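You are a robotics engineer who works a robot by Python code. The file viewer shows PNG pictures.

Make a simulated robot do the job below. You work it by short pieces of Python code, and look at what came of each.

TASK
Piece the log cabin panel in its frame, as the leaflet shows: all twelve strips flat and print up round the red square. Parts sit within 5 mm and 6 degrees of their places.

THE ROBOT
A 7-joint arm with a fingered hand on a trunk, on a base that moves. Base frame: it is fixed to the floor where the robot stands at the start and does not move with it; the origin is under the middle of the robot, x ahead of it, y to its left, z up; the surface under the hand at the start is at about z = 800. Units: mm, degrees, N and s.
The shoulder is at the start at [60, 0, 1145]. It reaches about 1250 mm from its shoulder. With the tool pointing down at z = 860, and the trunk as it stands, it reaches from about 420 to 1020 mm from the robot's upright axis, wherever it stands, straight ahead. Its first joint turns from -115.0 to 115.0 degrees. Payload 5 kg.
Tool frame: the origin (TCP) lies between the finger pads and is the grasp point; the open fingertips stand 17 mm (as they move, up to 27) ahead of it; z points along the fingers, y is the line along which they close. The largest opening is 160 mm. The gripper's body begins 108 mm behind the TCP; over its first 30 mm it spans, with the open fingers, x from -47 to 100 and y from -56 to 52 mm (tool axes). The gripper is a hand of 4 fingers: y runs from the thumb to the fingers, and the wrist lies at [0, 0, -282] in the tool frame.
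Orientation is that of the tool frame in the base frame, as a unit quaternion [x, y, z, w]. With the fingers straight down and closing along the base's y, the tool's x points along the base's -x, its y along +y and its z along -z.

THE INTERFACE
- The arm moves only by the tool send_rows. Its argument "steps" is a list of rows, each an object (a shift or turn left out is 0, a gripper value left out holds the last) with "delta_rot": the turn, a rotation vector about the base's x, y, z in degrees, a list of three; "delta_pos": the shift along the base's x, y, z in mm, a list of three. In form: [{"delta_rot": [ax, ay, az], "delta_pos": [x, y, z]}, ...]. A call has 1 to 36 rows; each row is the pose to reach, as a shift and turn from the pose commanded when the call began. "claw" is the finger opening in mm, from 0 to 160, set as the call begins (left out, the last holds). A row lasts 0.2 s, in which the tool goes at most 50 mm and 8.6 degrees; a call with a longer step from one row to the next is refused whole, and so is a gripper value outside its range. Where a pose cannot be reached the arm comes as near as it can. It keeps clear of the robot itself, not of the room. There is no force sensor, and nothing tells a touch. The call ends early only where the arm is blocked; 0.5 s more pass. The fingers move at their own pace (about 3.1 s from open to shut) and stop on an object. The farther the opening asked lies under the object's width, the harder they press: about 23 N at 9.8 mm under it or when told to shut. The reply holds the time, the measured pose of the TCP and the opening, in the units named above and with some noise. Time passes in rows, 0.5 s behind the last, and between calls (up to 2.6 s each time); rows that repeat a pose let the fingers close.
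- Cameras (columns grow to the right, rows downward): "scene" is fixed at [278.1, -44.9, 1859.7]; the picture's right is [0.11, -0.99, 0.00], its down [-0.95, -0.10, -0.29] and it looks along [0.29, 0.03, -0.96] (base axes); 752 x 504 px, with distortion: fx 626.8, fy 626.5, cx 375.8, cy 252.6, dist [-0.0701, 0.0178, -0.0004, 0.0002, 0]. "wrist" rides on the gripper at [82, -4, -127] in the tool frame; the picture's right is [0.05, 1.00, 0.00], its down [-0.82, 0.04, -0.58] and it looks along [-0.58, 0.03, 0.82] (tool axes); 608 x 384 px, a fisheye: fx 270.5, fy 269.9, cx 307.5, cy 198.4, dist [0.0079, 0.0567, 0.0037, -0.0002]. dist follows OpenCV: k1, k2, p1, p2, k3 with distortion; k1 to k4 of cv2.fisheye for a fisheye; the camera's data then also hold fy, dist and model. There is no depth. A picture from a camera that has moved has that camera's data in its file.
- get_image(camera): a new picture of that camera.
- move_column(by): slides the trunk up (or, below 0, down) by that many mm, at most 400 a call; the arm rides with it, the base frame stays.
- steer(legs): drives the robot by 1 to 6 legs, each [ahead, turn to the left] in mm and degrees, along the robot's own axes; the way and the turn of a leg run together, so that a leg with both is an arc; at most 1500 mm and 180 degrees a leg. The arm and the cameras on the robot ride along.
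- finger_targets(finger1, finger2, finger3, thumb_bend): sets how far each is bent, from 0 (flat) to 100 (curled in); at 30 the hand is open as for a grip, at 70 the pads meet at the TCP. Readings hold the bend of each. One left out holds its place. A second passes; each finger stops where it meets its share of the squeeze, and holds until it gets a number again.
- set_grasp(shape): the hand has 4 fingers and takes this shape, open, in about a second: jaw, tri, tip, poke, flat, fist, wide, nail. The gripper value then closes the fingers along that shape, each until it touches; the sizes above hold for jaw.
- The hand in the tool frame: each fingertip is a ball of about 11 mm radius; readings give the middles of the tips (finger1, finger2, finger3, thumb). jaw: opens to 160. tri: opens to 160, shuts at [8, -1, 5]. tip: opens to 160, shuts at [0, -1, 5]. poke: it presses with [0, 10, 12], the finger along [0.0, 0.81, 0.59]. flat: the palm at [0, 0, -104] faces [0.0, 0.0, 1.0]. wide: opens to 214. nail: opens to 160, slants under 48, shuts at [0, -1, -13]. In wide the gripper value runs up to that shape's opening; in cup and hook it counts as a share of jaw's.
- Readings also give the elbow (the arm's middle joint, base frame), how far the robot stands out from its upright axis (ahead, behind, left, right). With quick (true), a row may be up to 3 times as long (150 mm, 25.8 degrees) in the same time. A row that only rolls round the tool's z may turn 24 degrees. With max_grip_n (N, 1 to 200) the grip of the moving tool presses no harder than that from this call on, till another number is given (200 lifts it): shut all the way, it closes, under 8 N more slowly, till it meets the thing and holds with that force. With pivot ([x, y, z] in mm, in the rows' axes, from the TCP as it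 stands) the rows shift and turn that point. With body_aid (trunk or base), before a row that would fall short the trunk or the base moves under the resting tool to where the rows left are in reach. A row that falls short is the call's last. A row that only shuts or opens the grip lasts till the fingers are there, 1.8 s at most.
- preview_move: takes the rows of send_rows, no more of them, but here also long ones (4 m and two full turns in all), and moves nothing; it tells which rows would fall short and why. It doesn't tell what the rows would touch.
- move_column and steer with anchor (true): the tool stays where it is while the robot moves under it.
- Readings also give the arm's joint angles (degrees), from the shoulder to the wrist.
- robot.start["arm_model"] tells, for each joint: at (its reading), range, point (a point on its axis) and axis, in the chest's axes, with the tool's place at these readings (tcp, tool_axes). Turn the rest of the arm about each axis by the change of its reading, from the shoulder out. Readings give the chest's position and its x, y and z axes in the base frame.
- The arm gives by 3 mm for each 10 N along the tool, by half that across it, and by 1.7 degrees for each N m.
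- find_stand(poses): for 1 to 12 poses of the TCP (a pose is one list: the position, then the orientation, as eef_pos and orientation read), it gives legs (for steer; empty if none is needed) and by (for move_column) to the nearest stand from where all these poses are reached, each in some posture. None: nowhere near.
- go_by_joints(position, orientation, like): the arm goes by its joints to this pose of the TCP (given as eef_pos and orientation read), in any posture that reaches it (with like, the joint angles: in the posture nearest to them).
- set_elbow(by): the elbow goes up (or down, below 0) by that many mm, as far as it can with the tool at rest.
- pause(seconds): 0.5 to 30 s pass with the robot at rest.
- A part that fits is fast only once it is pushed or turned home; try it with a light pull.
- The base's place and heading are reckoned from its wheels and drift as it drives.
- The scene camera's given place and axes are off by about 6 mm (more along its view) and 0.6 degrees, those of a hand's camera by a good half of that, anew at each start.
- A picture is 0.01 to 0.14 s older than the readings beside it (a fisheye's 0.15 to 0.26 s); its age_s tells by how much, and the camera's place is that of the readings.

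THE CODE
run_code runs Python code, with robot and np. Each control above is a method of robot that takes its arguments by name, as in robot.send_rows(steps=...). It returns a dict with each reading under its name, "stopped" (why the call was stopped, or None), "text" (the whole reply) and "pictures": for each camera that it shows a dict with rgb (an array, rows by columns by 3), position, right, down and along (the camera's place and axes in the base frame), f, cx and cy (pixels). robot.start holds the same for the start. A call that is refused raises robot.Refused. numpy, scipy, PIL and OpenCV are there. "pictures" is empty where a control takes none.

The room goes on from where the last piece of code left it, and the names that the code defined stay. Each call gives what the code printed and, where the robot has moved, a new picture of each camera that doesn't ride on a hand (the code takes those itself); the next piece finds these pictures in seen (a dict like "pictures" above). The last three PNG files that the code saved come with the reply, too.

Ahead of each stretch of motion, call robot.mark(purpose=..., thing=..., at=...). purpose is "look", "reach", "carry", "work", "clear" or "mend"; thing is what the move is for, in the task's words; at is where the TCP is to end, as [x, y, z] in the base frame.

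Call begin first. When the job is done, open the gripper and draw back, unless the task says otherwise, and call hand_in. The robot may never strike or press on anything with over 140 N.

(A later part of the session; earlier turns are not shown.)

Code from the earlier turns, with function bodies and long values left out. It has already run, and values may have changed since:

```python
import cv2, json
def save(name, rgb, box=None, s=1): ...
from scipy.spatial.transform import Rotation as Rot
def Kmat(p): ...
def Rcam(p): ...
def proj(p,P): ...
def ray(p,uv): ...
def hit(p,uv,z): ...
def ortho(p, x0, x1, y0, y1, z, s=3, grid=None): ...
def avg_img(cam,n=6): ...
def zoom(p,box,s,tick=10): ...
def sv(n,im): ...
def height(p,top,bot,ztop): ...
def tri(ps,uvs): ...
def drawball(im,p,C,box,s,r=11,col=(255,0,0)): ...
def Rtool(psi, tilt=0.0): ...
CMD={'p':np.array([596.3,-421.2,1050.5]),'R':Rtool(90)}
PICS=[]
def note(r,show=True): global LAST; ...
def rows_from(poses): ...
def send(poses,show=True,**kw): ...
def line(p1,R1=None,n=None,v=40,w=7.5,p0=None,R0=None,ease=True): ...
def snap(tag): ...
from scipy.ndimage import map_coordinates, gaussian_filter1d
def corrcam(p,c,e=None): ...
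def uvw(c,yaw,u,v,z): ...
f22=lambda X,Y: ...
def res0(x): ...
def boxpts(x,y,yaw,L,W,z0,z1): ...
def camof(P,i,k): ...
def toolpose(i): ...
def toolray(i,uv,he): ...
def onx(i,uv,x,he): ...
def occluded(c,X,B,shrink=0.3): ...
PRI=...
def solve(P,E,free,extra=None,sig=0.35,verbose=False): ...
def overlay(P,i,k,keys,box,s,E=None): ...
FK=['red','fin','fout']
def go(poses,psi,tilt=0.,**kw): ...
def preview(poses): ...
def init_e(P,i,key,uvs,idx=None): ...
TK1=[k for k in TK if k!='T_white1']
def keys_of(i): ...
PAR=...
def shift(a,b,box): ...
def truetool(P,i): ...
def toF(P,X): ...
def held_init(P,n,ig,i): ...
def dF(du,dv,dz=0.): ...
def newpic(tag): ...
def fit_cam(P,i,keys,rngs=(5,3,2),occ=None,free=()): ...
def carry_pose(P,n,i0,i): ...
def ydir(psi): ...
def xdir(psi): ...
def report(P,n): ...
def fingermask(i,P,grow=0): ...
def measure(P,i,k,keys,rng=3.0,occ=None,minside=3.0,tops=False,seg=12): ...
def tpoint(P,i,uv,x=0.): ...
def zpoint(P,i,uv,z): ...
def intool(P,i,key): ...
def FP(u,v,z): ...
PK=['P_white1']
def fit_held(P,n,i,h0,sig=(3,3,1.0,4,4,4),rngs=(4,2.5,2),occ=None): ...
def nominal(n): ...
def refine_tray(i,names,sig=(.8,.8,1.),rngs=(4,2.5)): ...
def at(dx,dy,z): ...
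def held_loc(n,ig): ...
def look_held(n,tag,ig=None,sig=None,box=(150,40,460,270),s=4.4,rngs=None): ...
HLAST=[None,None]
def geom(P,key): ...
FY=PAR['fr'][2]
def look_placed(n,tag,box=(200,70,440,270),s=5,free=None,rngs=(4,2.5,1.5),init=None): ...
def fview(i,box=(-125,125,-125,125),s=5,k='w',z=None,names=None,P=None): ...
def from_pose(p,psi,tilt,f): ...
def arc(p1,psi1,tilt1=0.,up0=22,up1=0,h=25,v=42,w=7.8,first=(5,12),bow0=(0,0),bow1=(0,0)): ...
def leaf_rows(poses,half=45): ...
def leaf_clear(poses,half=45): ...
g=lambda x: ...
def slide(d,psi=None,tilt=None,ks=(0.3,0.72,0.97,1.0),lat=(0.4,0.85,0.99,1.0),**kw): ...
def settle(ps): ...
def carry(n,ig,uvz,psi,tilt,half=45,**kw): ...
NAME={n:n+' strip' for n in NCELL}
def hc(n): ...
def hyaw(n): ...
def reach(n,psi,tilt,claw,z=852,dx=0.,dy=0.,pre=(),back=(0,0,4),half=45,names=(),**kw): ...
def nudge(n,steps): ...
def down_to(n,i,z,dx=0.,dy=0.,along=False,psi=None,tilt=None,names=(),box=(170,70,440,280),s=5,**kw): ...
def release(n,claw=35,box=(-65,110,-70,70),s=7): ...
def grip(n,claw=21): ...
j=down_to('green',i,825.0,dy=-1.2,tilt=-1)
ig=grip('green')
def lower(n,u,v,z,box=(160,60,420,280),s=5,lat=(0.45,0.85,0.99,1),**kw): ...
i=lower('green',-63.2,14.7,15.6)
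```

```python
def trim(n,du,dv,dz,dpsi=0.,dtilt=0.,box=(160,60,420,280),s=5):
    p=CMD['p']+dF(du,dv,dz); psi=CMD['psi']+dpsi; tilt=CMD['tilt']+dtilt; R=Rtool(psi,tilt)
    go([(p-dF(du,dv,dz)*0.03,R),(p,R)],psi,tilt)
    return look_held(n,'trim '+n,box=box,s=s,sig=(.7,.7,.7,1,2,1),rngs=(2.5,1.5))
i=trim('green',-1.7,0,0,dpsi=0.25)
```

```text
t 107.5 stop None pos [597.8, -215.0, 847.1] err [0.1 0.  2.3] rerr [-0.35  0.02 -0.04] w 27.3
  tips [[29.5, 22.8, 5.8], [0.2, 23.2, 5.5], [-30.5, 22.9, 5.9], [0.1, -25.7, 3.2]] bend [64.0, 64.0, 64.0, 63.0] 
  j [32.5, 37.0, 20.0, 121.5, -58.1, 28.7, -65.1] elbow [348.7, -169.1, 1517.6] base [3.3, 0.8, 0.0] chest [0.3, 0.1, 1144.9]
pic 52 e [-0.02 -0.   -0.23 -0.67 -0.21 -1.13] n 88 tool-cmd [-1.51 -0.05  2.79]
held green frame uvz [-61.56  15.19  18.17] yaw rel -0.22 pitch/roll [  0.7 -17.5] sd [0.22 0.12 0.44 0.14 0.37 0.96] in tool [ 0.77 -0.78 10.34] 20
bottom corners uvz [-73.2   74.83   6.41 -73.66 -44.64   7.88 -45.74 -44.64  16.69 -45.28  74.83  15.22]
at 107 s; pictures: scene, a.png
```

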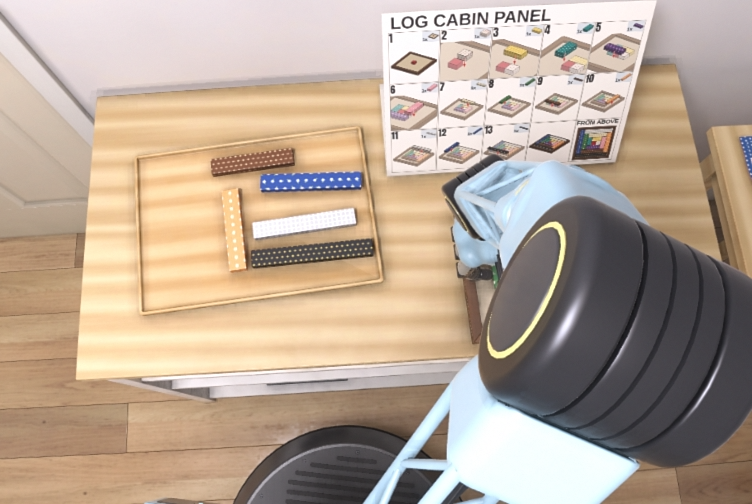

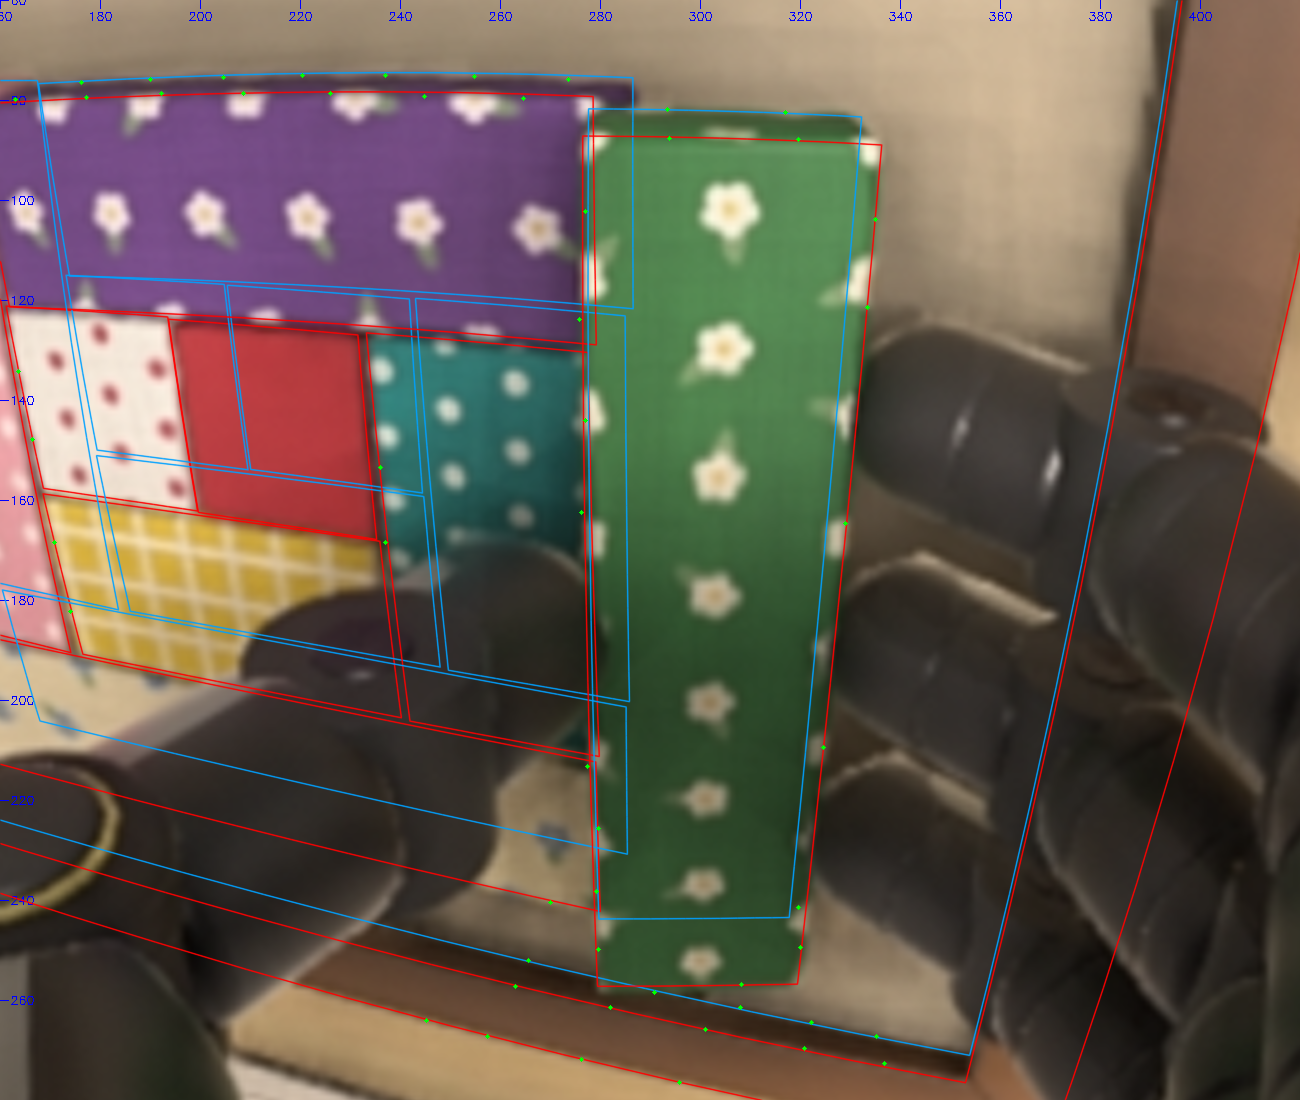

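```python
go([(CMD['p']+dF(-0.5,-0.3,2.0),CMD['R'])]*2,CMD['psi'],CMD['tilt'])
i=release('green',box=(-110,80,-60,90))
```

```text
t 108.0 stop None pos [596.3, -213.2, 847.5] err [-1.   1.4  0.7] rerr [-0.24  0.04  0.08] w 27.2
  tips [[29.5, 22.8, 5.8], [0.2, 23.2, 5.5], [-31.1, 24.0, 6.1], [0.1, -25.7, 3.2]] bend [64.0, 64.0, 64.0, 63.0] 
  j [32.6, 36.9, 20.2, 121.7, -57.8, 28.8, -65.3] elbow [349.5, -166.2, 1519.1] base [3.3, 0.8, 0.0] chest [0.4, 0.1, 1144.8]
t 109.3 stop None pos [596.3, -213.1, 847.6] err [-1.   1.5  0.8] rerr [-0.23 -0.07  0.09] w 34.0
  tips [[29.9, 28.8, 7.1], [-0.1, 27.7, 6.8], [-30.3, 27.8, 5.9], [0.1, -29.2, 4.3]] bend [61.0, 61.0, 61.0, 61.0] 
  j [32.7, 36.9, 20.2, 121.6, -57.7, 28.8, -65.4] elbow [349.5, -166.2, 1519.1] base [3.3, 0.8, 0.0] chest [0.5, 0.1, 1144.9]
pic 53 e [-0.16 -0.14 -0.02 -0.11 -0.34 -1.38] n 58 tool-cmd [-1.49  0.63  1.64]
at 109 s; pictures: scene, c.png
```

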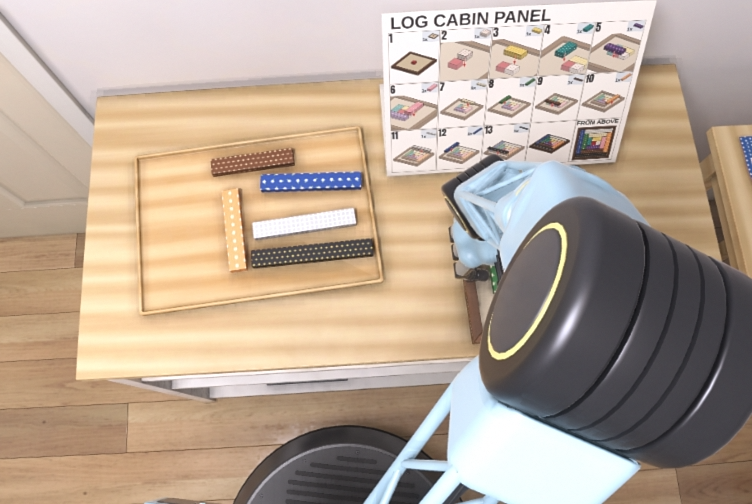

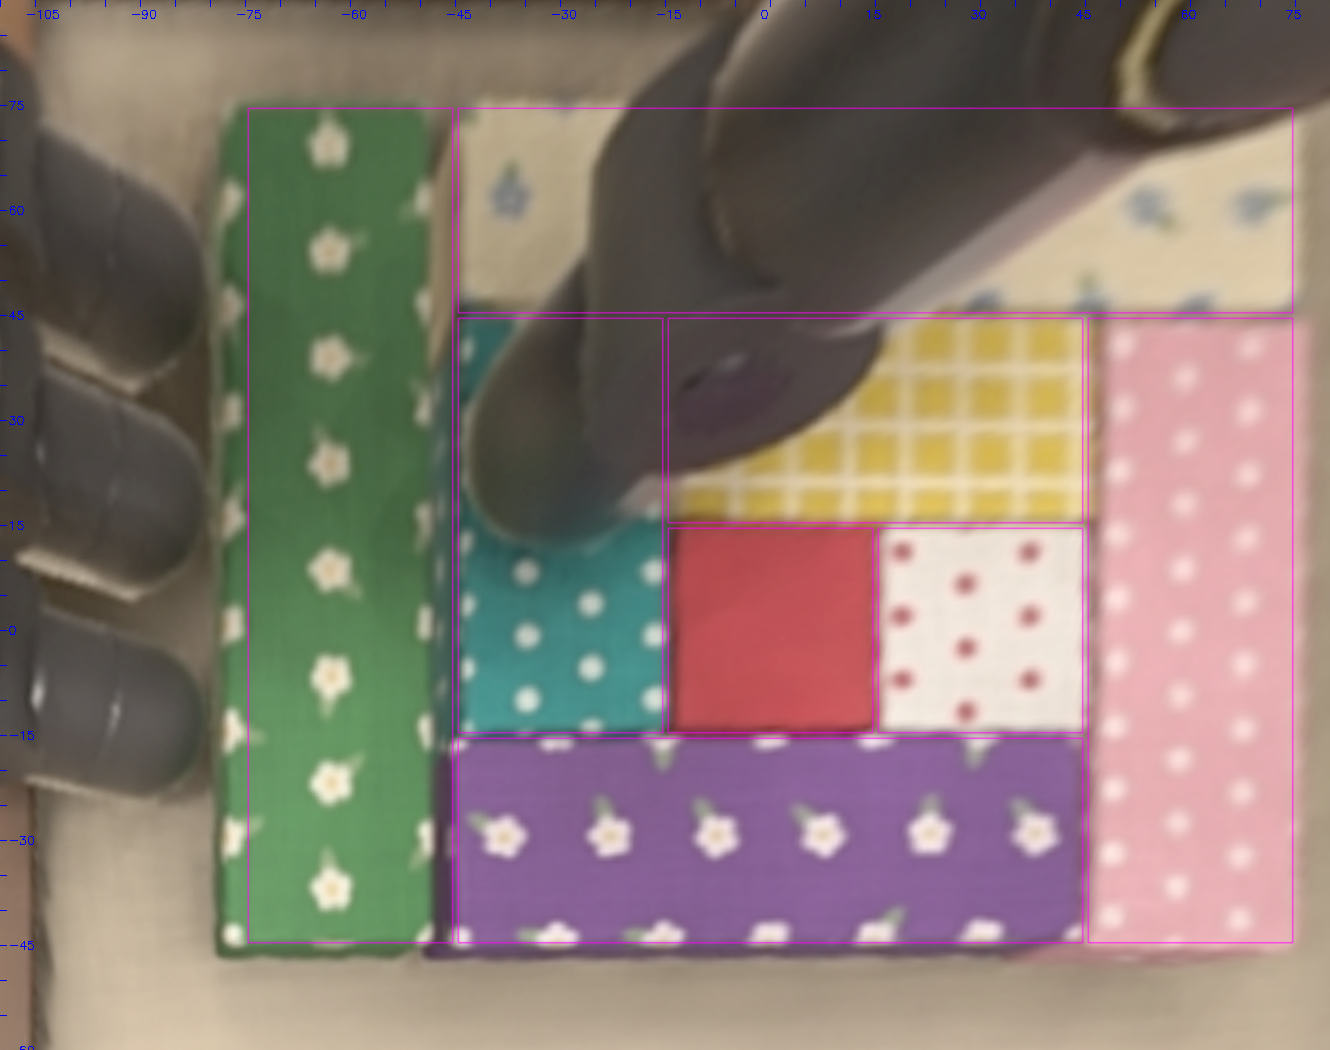

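```python
def nudge(n,steps):
    p0=CMD['p'].copy(); ps=[(p0+dF(*s),CMD['R']) for s in steps]
    robot.mark(purpose='work',thing=NAME[n],at=[float(x) for x in ps[-1][0]])
    go(ps,CMD['psi'],CMD['tilt'])
    i=newpic('pushed '+n); fit_cam(PAR,i,FK+[k for k in PK if k!='P_'+n],occ=PK); return i
i=nudge('green',[(4.2,0,0),(6.6,0,0),(6.7,0,0),(6.8,0,0)])
sv('a.png',fview(i,(-110,85,-60,90),7))
```

```text
t 110.2 stop None pos [597.6, -219.2, 847.8] err [-1.1  2.   1. ] rerr [-0.23 -0.07  0.09] w 34.3
  tips [[29.9, 28.8, 7.1], [-0.1, 27.7, 6.8], [-30.3, 27.8, 5.9], [-0.4, -31.0, 4.6]] bend [61.0, 61.0, 61.0, 61.0] 
  j [33.4, 37.2, 20.3, 121.0, -57.4, 28.9, -66.4] elbow [344.6, -168.9, 1519.9] base [3.3, 0.8, 0.0] chest [0.5, 0.0, 1144.9]
pic 54 e [-0.09  0.04 -0.25 -0.04  0.85 -0.65] n 91 tool-cmd [-1.08  1.54  1.  ]
at 110 s; pictures: scene, a.png
```

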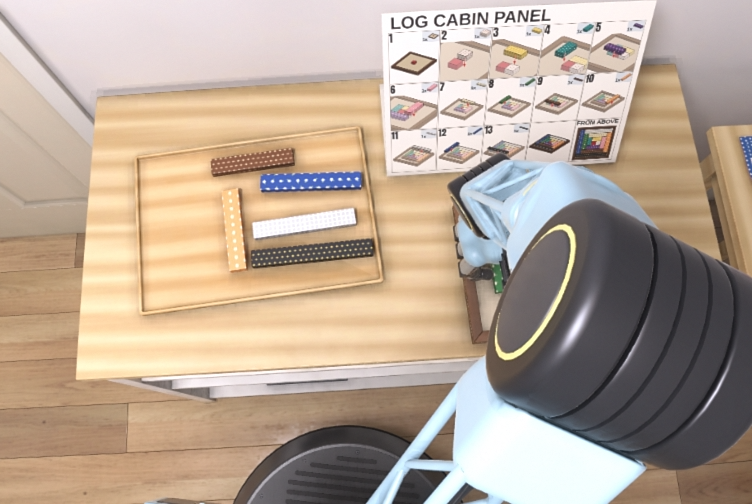

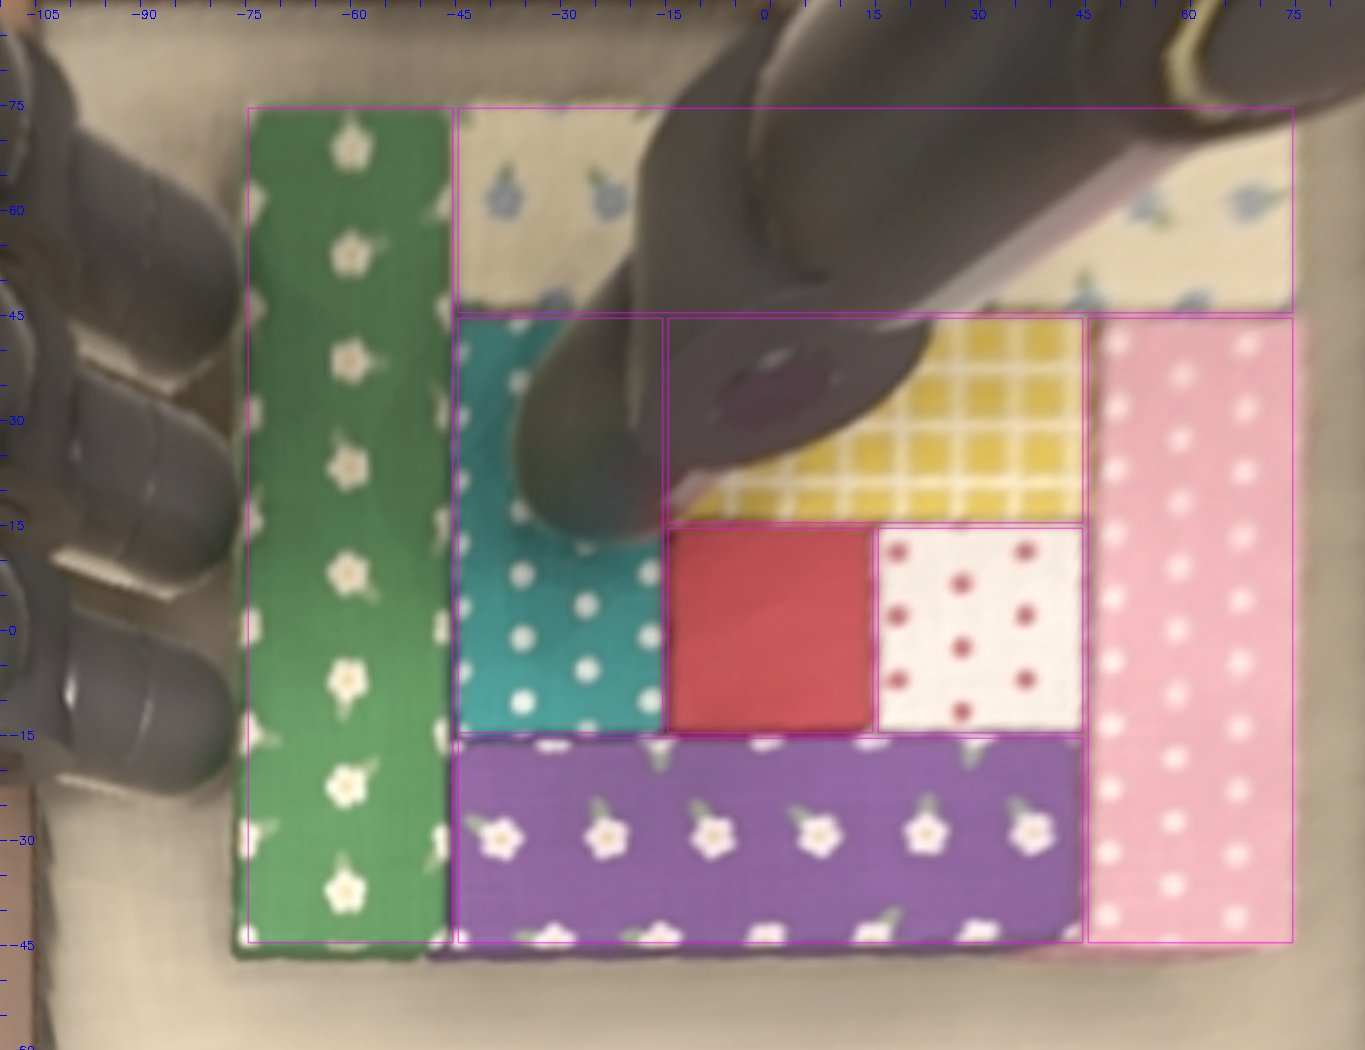

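```python
PAR['P_green']=np.r_[FP(-60.2,14.9,0)[:2],FY-0.4]; PAR['P_pink']=np.r_[FP(60.8,-0.2,0)[:2],FY-1.2]; PAR['P_purple']=np.r_[FP(-0.5,-29.9,0)[:2],FY+90.6]; PAR['P_teal']=np.r_[FP(-30.2,14.8,0)[:2],FY+0.3];PAR['P_cream']=np.r_[FP(14.9,60.2,0)[:2],FY+90]
i=reach('brown',PAR['T_brown'][2]-90,-4,None,dx=8,back=dF(-2,0,4),bow0=(0,60),bow1=(-70,0),names=['blue','orange'])
```

```text
leaf 75 rows 16
t 113.8 stop None pos [733.7, 238.1, 851.0] err [ 0.4  1.  -1. ] rerr [-0.12  0.15  0.07] w 34.6
  tips [[29.9, 28.8, 7.1], [-0.1, 27.7, 6.8], [-30.3, 27.8, 5.9], [-0.4, -31.0, 4.6]] bend [61.0, 61.0, 61.0, 61.0] 
  j [-8.6, 45.5, 15.2, 97.9, -19.5, 35.3, 20.2] elbow [438.6, 67.8, 1468.1] base [3.3, 0.8, 0.0] chest [0.8, -0.2, 1143.9]
pic 55 e [-0.01  0.01  0.01  1.38 -0.28 -2.06] n 115 tool-cmd [ 0.45 -0.81 -2.37]
pic 55 e [ 0.01  0.06 -0.13  1.5  -0.2  -1.35] n 96 tool-cmd [ 0.88 -0.68 -1.61]
T_brown [735.94 229.57 104.39] [736.57 228.46 103.96] in tool [ 66.65 -15.27 -82.89 -17.15 -83.26  12.06  66.28  13.94]
T_blue [707.59 119.75  97.2 ] [708.43 117.33  97.84] in tool [ -17.76  -60.71 -196.1   -82.07 -199.59  -53.07  -21.24  -31.71]
T_orange [604.48 241.92  14.65] [603.04 241.13  15.48] in tool [  53.47  -52.88   51.39 -202.12   22.13 -201.71   24.2   -52.48]
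at 114 s; pictures: scene, c.png
```

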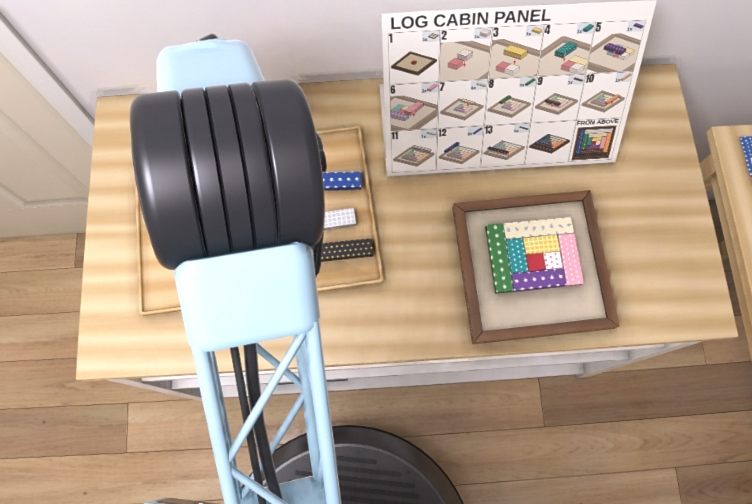

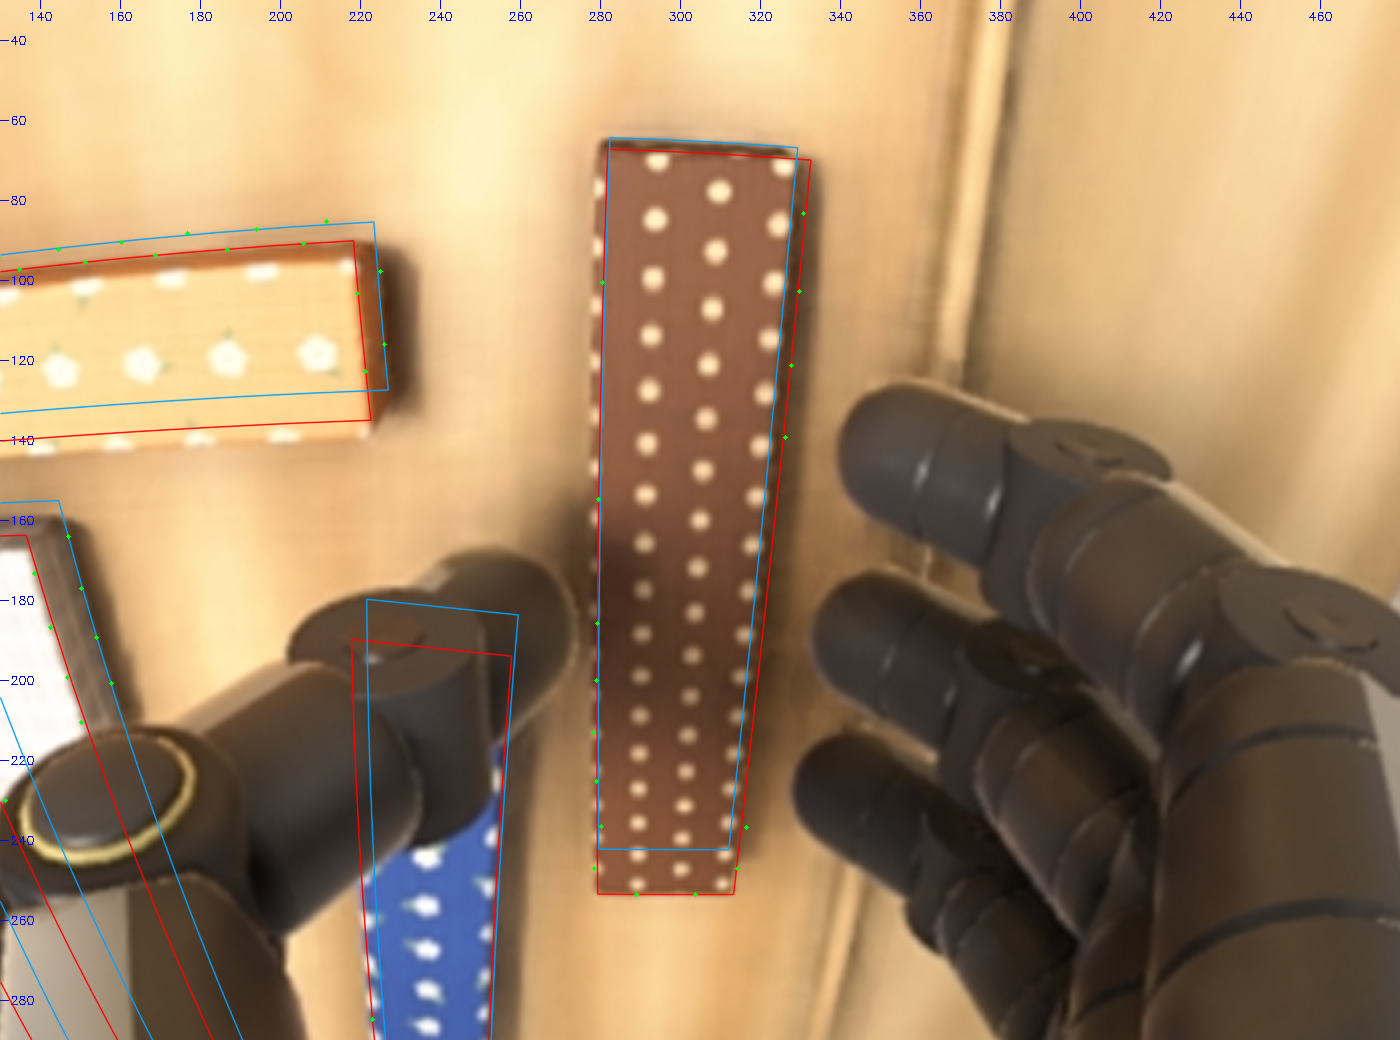

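```python
PAR['T_brown']=np.array([735.94,229.57,104.39]); PAR['T_blue']=np.array([707.59,119.75,97.2]); PAR['T_orange']=np.array([604.48,241.92,14.65])
def coarse(P,i,keys,R=5,occ=()):
    img=cv2.GaussianBlur(PICS[i]['w']['rgb'].astype(np.float32),(0,0),1.0); gx=cv2.Sobel(img,-1,1,0)/8; gy=cv2.Sobel(img,-1,0,1)/8
    P['e%d'%i]=np.zeros(6); mask=fingermask(i,P); c=camof(P,i,'w'); X=[];T=[]
    for key in keys:
        B=geom(P,key)
        for a in range(4):
            b=(a+1)%4; L=np.linalg.norm(B[a]-B[b]); s=np.linspace(.05,.95,int(L/3)); x=B[a]+np.outer(s,B[b]-B[a]); ok=np.ones(len(x),bool)
            for o in occ:
                if o!=key: ok&=~occluded(c['position'],x,geom(P,o),-1)
            X.append(x[ok]); T.append(np.tile((B[b]-B[a])/L,(ok.sum(),1)))
    X=np.vstack(X);T=np.vstack(T); uv=proj(c,X); t=proj(c,X+T)-uv; t/=np.linalg.norm(t,axis=1)[:,None]; n=np.c_[-t[:,1],t[:,0]]
    ok=(uv[:,0]>12)&(uv[:,0]<595)&(uv[:,1]>12)&(uv[:,1]<340)&((X-c['position'])@c['along']>5); X,uv,n=X[ok],uv[ok],n[ok]
    ok=mask[uv[:,1].round().astype(int),uv[:,0].round().astype(int)]==0; X,n=X[ok],n[ok]; best=[]
    for dz in (-2,0,2):
      for dx in np.arange(-R,R+.1,.7):
        for dy in np.arange(-R,R+.1,.7):
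            q=proj(c,X-[dx,dy,dz]).astype(np.float32); a=cv2.remap(gx,q[:,:1],q[:,1:],cv2.INTER_LINEAR)[:,0]; b=cv2.remap(gy,q[:,:1],q[:,1:],cv2.INTER_LINEAR)[:,0]
            g=np.linalg.norm(a*n[:,:1]+b*n[:,1:],axis=1); best.append((np.sqrt(g).mean(),dx,dy,dz))
    b=max(best); P['e%d'%i]=np.r_[0,0,0,b[1:]]; print('coarse',np.round(b,2))
def refine_tray(i,names,sig=(.8,.8,1.),rngs=(2.5,2)):
    coarse(PAR,i,TK1); fit_cam(PAR,i,TK1,rngs=rngs); fr=['T_'+n for n in names]; old={k:PAR[k].copy() for k in fr}
    for k in fr: PRI[k]=(PAR[k].copy(),np.array(sig))
    E=fit_cam(PAR,i,TK1,rngs=(2,1.5),free=fr)
    for k in fr: PRI.pop(k); print(k,old[k],PAR[k],'in tool',intool(PAR,i,k)[:,:2].ravel())
    return E
E=refine_tray(i,['brown','blue','orange'],sig=(1.5,1.5,1.5))
sv('c.png',overlay(PAR,i,'w',TK1,(60,30,420,290),4,E))
```

```text
coarse [5.29 2.   3.4  0.  ]
pic 55 e [-0.19  0.28  0.37  1.87  1.97  0.02] n 132 tool-cmd [ 1.07  1.64 -0.37]
pic 55 e [-0.21  0.29  0.19  1.12  1.67 -0.24] n 121 tool-cmd [ 0.58  1.47 -0.65]
T_brown [735.94 229.57 104.39] [734.89 229.55 103.77] in tool [ 65.85 -17.19 -83.69 -18.73 -84.    10.47  65.55  12.01]
T_blue [707.59 119.75  97.2 ] [708.41 119.27  97.23] in tool [ -18.4   -59.6  -196.63  -81.85 -200.27  -52.88  -22.04  -30.62]
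T_orange [604.48 241.92  14.65] [603.49 241.24  15.12] in tool [  50.47  -53.06   48.5  -202.25   19.23 -201.87   21.2   -52.68]
at 114 s; pictures: c.png
```

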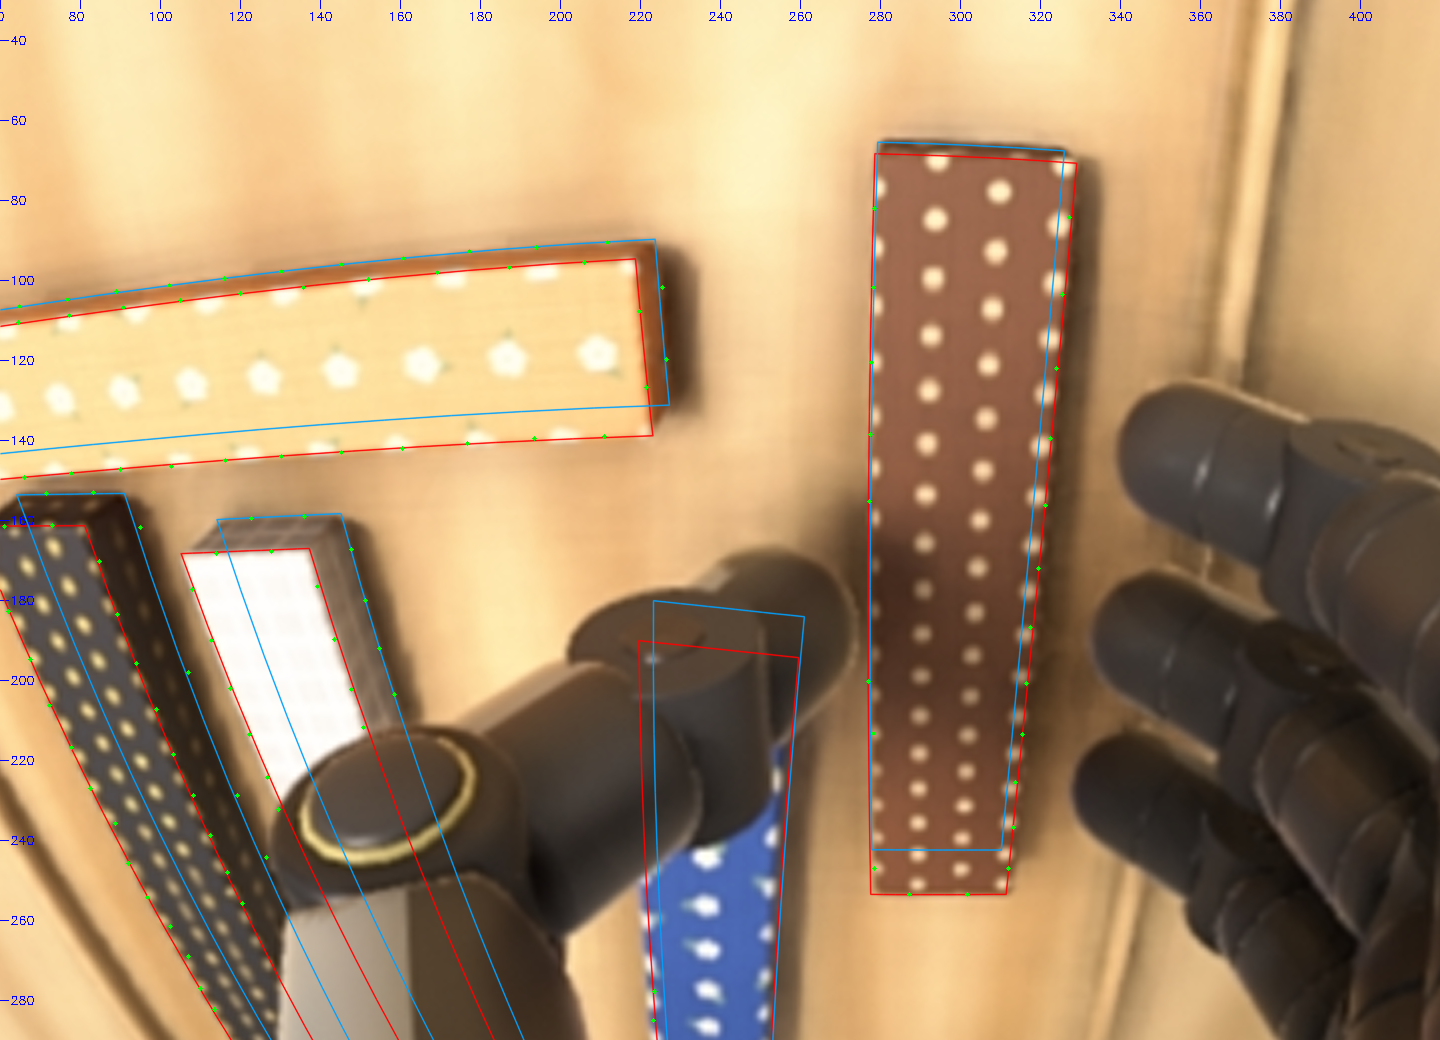

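```python
j=down_to('brown',i,825.3,dx=5)
assert truetool(PAR,j)[0][2]<828.5
ig=grip('brown')
carry('brown',ig,(0,-64,27),FY,-18,h=22,bow0=(-90,0),bow1=(0,60))
def look_held(n,tag,ig=None,sig=None,box=(150,20,460,290),s=4.2,rngs=None):
    i=newpic(tag); key='H_'+n
    f=(lambda: held_init(PAR,n,ig,i)[0]) if ig is not None else None
    if f is None:
        t0,R0=truetool(PAR,HLAST[0]); hv=HLAST[1]
        def f():
            t,R=truetool(PAR,i); return np.r_[t+R@R0.T@(hv[:3]-t0),Rot.from_matrix(R@R0.T@Rot.from_euler('ZYX',hv[3:],degrees=True).as_matrix()).as_euler('ZYX',degrees=True)]
    PAR[key]=f(); coarse(PAR,i,FK+PK,R=3.5,occ=[key]); PAR[key]=f(); E=fit_cam(PAR,i,FK+PK,occ=[key],rngs=(2.5,2,1.5))
    E+=fit_held(PAR,n,i,f(),sig=sig or ((1.5,1.5,.8,2,2,1.2) if ig is not None else (.6,.6,.6,1,1,1)),rngs=rngs or ((3,2,1.5) if ig is not None else (1.5,1.5)))
    HLAST[:]=[i,PAR[key].copy()]
    B=toF(PAR,geom(PAR,key)); print('bottom corners uvz',B[4:].ravel(),'tcp',toF(PAR,truetool(PAR,i)[0]))
    sv('a.png',overlay(PAR,i,'w',FK+PK+[key],box,s,E)); return i
i=look_held('brown','hover place brown',ig)
```

```text
t 114.8 stop None pos [733.3, 233.8, 825.2] err [ 0.9  0.8 -0.1] rerr [-0.12  0.31  0.27] w 34.7
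  tips [[29.9, 28.8, 7.1], [-0.1, 27.7, 6.8], [-30.3, 27.8, 5.9], [-0.4, -31.0, 4.6]] bend [61.0, 61.0, 61.0, 61.0] 
  j [-9.0, 47.4, 14.1, 98.1, -19.9, 33.2, 20.7] elbow [449.7, 71.2, 1453.0] base [3.3, 0.8, 0.0] chest [1.0, -0.2, 1143.9]
coarse [5.23 0.6  0.6  2.  ]
pic 56 e [0.07 0.16 0.23 0.28 0.41 1.87] n 135 tool-cmd [-0.24  0.49  2.83]
pic 56 e [0.11 0.1  0.17 0.22 0.57 1.58] n 130 tool-cmd [-0.35  0.6   2.55]
T_brown [734.89 229.55 103.77] [735.09 230.23 104.59] in tool [ 70.61 -13.66 -78.94 -12.19 -78.64  17.02  70.9   15.55]
true [732.   233.61 827.85] top z in tool [6.63 7.01 8.88 8.5 ]
t 116.0 stop None pos [733.1, 232.5, 823.8] err [ 0.7 -0.5 -1.5] rerr [-0.12  0.31  0.27] w 28.3
  tips [[30.5, 22.5, 5.5], [0.0, 23.0, 5.6], [-30.0, 22.8, 6.7], [0.1, -25.8, 3.8]] bend [64.0, 64.0, 64.0, 63.0] 
  j [-9.0, 47.5, 14.1, 98.2, -19.9, 33.1, 20.7] elbow [449.7, 71.2, 1453.0] base [3.3, 0.8, 0.0] chest [0.9, -0.2, 1143.9]
pic 57 e [-0.07  0.14  0.11  0.62  0.98  0.43] n 125 tool-cmd [0.43 0.8  0.29]
gripped, in tool [ 69.02 -14.56   4.4  -80.53 -14.67   4.43 -80.55  14.54   6.37  69.    14.65   6.35]
loc [-5.76 -0.47 12.31] dyaw -0.04 leaf 95 rows 20
t 120.2 stop None pos [527.5, -288.9, 859.6] err [0.8 0.9 2.2] rerr [ 0.03  0.1  -0.11] w 28.0
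  tips [[30.5, 22.5, 5.5], [0.0, 23.0, 5.6], [-30.0, 22.8, 6.7], [0.1, -25.8, 3.8]] bend [64.0, 64.0, 64.0, 63.0] 
  j [64.7, 35.5, 30.1, 129.3, -19.3, 8.3, -33.9] elbow [218.4, -283.2, 1529.4] base [3.3, 0.8, 0.0] chest [0.9, -0.7, 1144.1]
coarse [4.7 0.  3.5 0. ]
pic 58 e [-0.15  0.12 -0.15 -0.29  1.79  0.23] n 58 tool-cmd [-0.5   2.14  2.42]
held brown frame uvz [ -2.18 -64.22  27.28] yaw rel -0.54 pitch/roll [  1.15 -13.72] sd [0.36 1.47 0.47 0.2  0.61 1.17] in tool [-5.82 -0.96 13.32] 19
bottom corners uvz [-76.85 -76.09  15.57  72.67 -77.49  18.57  72.8  -49.06  25.51 -76.72 -47.65  22.51] tcp [[ -7.96 -67.41  40.27]]
at 120 s; pictures: scene, c.png, a.png
```

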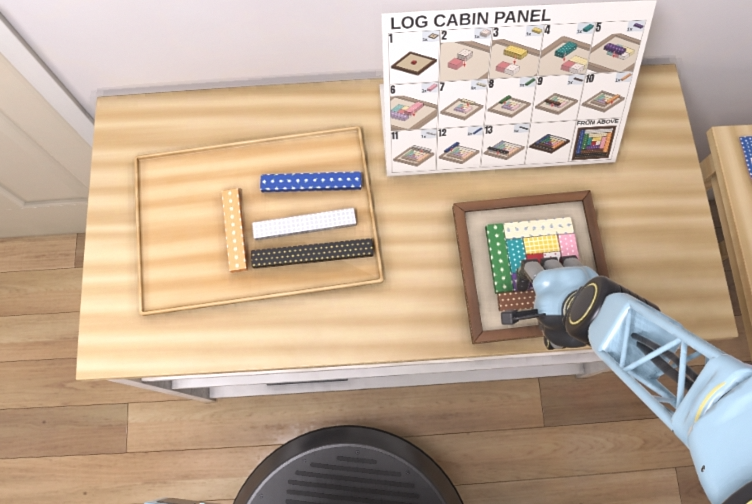

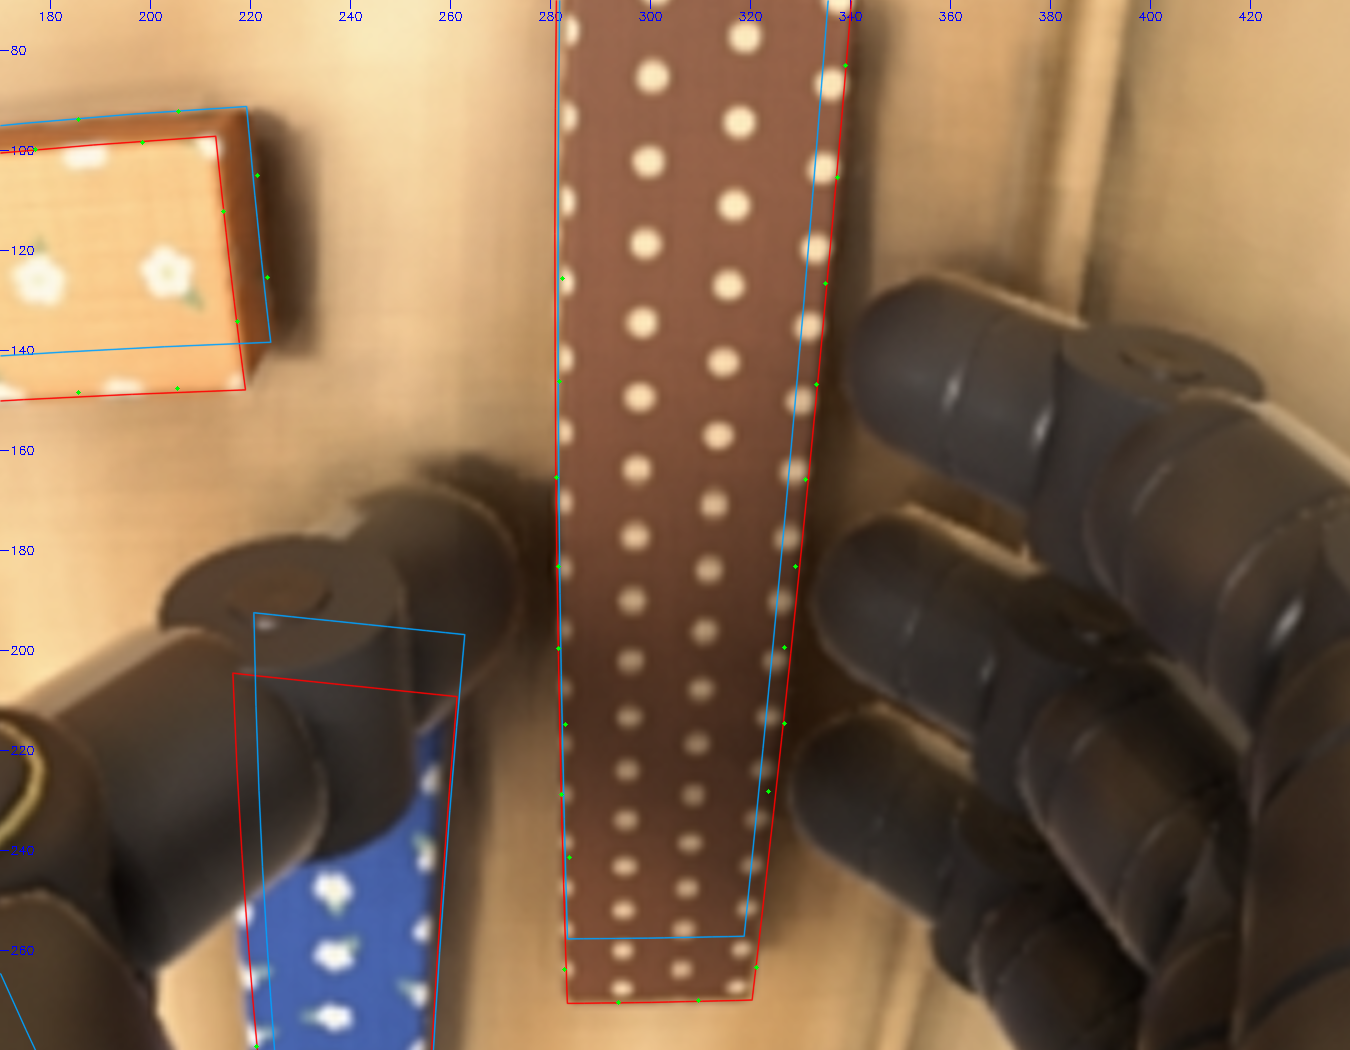

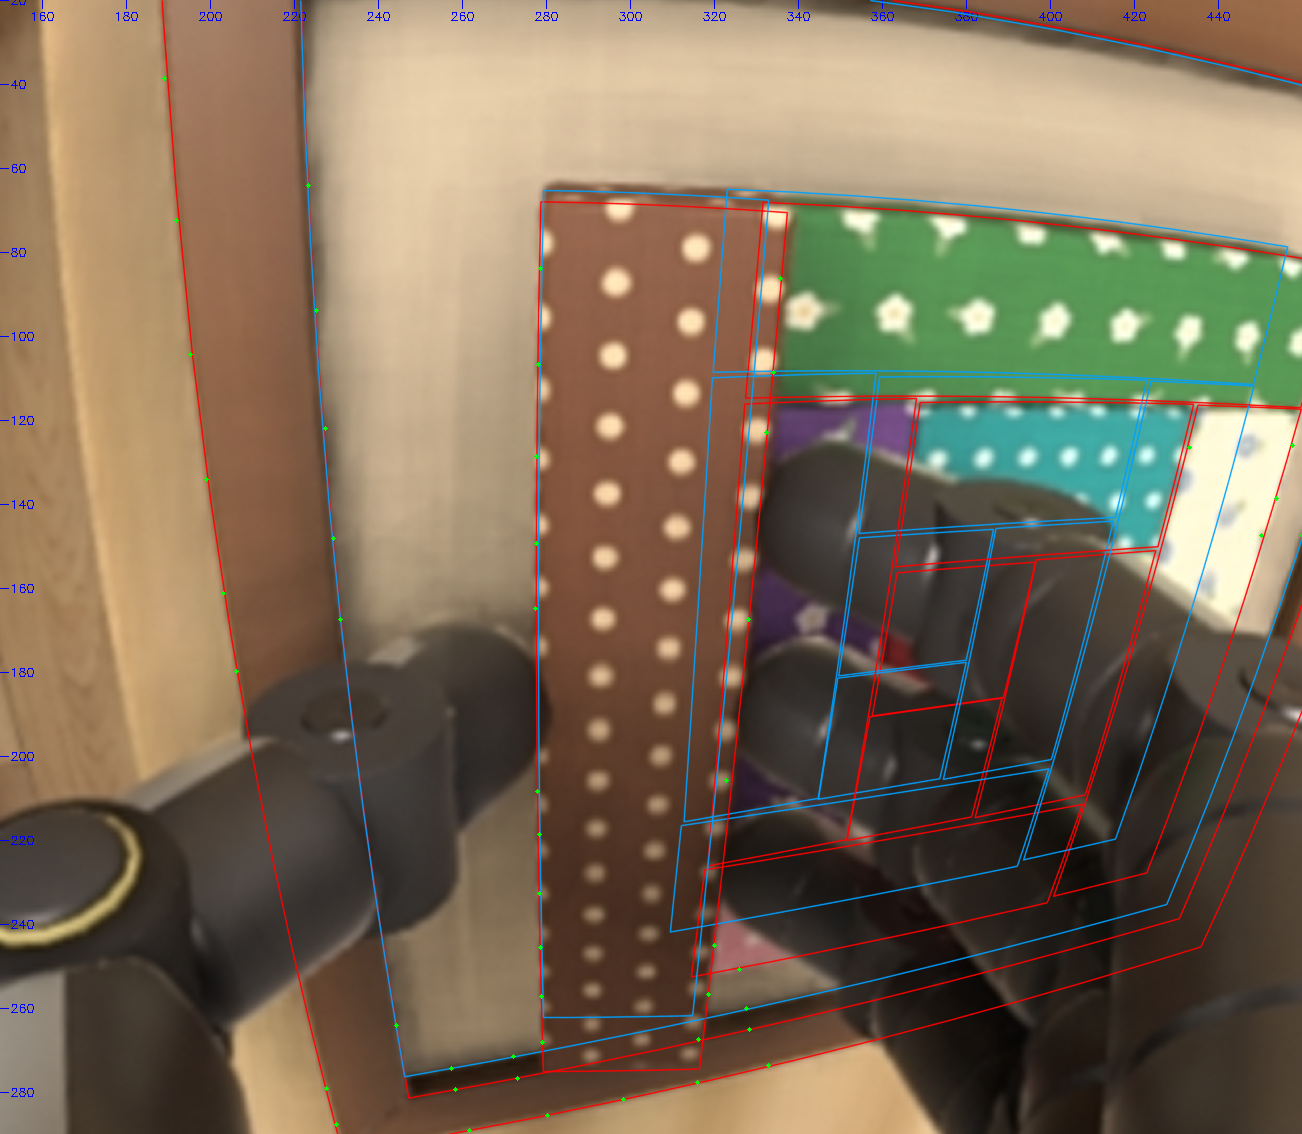

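```python
a=PICS[ig]['w']; b=PICS[i]['w']
def lshift(a,b,box): 
    A=g(a['rgb']);B=g(b['rgb']); return shift(A,B,box)
for bx in ((288,66,325,110),(285,150,320,200),(284,235,312,272)): print(lshift(a,b,bx))
sv('b.png',np.hstack([overlay(PAR,ig,'w',['T_brown'],(265,50,350,100),8),overlay(PAR,i,'w',['H_brown'],(265,50,350,100),8)]))
sv('c.png',np.hstack([overlay(PAR,ig,'w',['T_brown'],(265,240,350,290),8),overlay(PAR,i,'w',['H_brown'],(265,240,350,290),8)]))
```

```text
[-0.36  0.18]
[-0.34  0.06]
[-0.26 -0.22]
at 120 s; pictures: b.png, c.png
```

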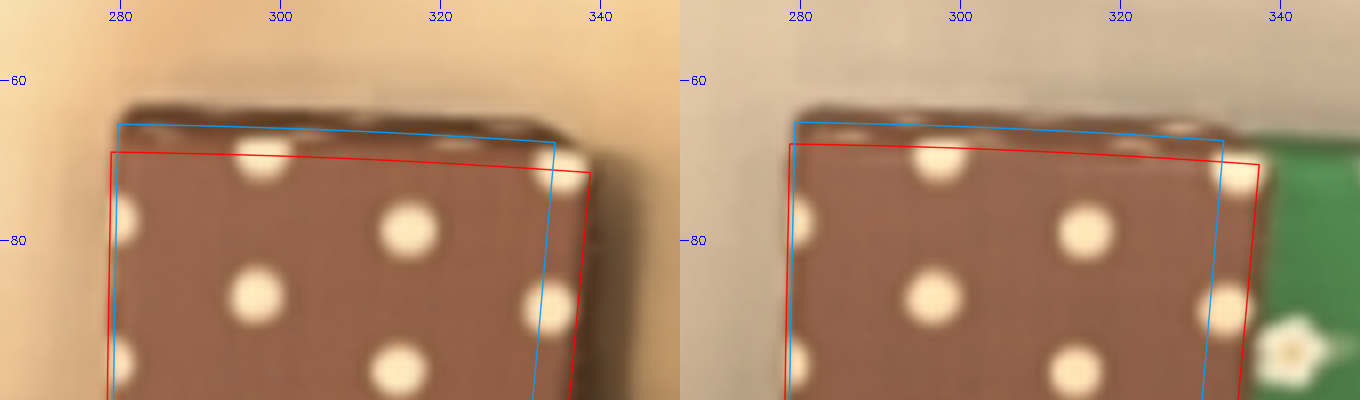

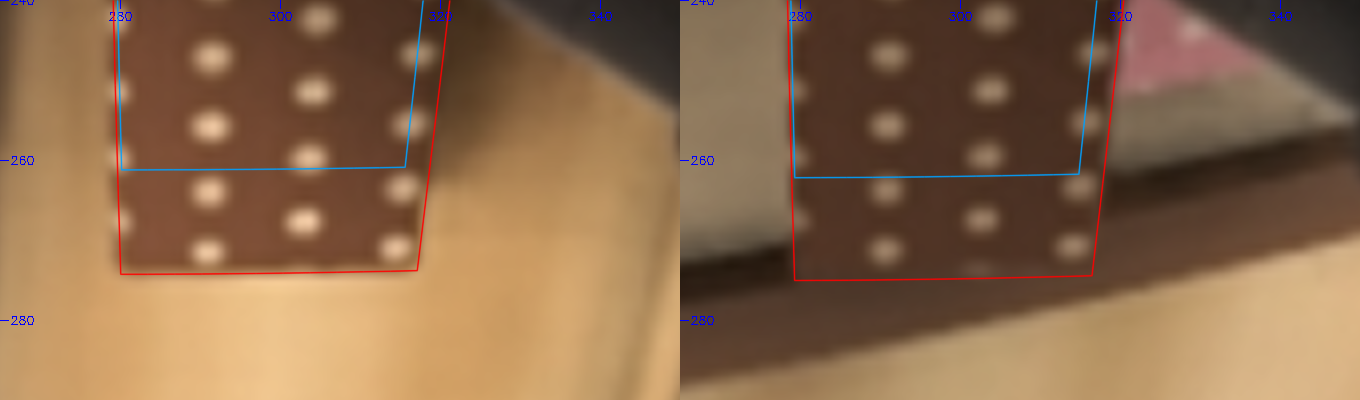

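```python
import types
_measure=measure
def measure(P,i,k,keys,rng=3.0,occ=None,minside=3.0,tops=False,seg=12):
    out=_measure(P,i,k,keys,rng,occ,minside,tops,seg)
    if k!='w': return out
    # ends that face the camera with a narrow side: take the outline (the lower edge) as the outermost strong step
    c=camof(P,i,k); img=PICS[i][k]['rgb'].astype(np.float32); mask=fingermask(i,P)
    for key in keys:
        if key[0] not in 'TH': continue
        B=geom(P,key); cen=B.mean(0)
        for a,b in((1,2),(3,0)):
            mid=(B[a]+B[b]+B[a+4]+B[b+4])/4
            if (c['position']-mid)@(mid-cen)<=0: continue
            for s0,s1 in((.12,.45),(.45,.78)):
                s=np.linspace(s0,s1,16); X=B[a+4]+np.outer(s,B[b+4]-B[a+4]); uv=proj(c,X); ut=proj(c,B[a]+np.outer(s,B[b]-B[a]))
                t_=uv[-1]-uv[0]; t_/=np.linalg.norm(t_); n_=np.array([-t_[1],t_[0]]); sw=(uv-ut).mean(0)@n_
                if sw<0: n_=-n_; sw=-sw
                if not 0.6<=sw<3.6 or uv.min()<7 or uv[:,0].max()>600 or uv[:,1].max()>340: continue
                if mask[uv[:,1].round().astype(int),uv[:,0].round().astype(int)].any(): continue
                off=np.arange(-4.5,4.51,.25); pts=uv[:,None]+off[None,:,None]*n_
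                prof=np.median(np.stack([map_coordinates(img[...,ch],[pts[...,1],pts[...,0]],order=1) for ch in range(3)],-1),0)
                gq=np.linalg.norm(gaussian_filter1d(prof,2.0,axis=0,order=1,mode='nearest'),axis=1)*4
                ii=[q for q in range(4,len(off)-4) if gq[q]>=gq[q-1] and gq[q]>gq[q+1] and gq[q]>max(10,.6*gq.max())]
                if not ii: continue
                q=ii[-1]; o_=off[q]+.25*0.5*(gq[q-1]-gq[q+1])/(gq[q-1]-2*gq[q]+gq[q+1]); s_=s.mean()
                out=[e for e in out if not(e[2]==key and e[3]==a+4 and abs(e[5]-s_)<.2)]
                out.append((i,k,key,a+4,b+4,s_,proj(c,B[a+4]+s_*(B[b+4]-B[a+4]))[0]+o_*n_,n_,.8))
    return out
TK1.append('T_brown'); PRI['T_brown']=(PAR['T_brown'].copy(),np.array([2,2,2.])); E=fit_cam(PAR,ig,TK1,rngs=(2.5,2,1.5),free=['T_brown']); TK1.remove('T_brown'); PRI.pop('T_brown')
print(intool(PAR,ig,'T_brown').ravel(),held_loc('brown',ig))
E2=fit_held(PAR,'brown',i,held_init(PAR,'brown',ig,i)[0],sig=(.7,.7,.4,.7,.4,.7),rngs=(2,1.5)); HLAST[:]=[i,PAR['H_brown'].copy()]
print(toF(PAR,geom(PAR,'H_brown'))[4:].ravel())
sv('b.png',np.hstack([overlay(PAR,ig,'w',['T_brown'],(265,50,350,290),5,E),overlay(PAR,i,'w',['H_brown'],(265,50,350,290),5,E2)]))
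```

```text
pic 57 e [-0.08  0.05  0.1   0.52  0.79 -0.02] n 126 tool-cmd [ 0.15  0.64 -0.22]
[ 70.32 -14.85   3.92 -79.24 -15.02   3.87 -79.27  14.19   5.78  70.28  14.36   5.83] [-4.48 -0.79 11.77]
held brown frame uvz [ -3.48 -64.47  28.54] yaw rel -0.29 pitch/roll [ -0.34 -14.11] sd [0.15 0.14 0.34 0.12 0.33 0.69] in tool [-4.52 -0.81 12.05] 21
[-78.38 -76.59  18.68  71.17 -77.36  17.81  71.36 -48.97  24.94 -78.19 -48.21  25.82]
at 120 s; pictures: b.png
```

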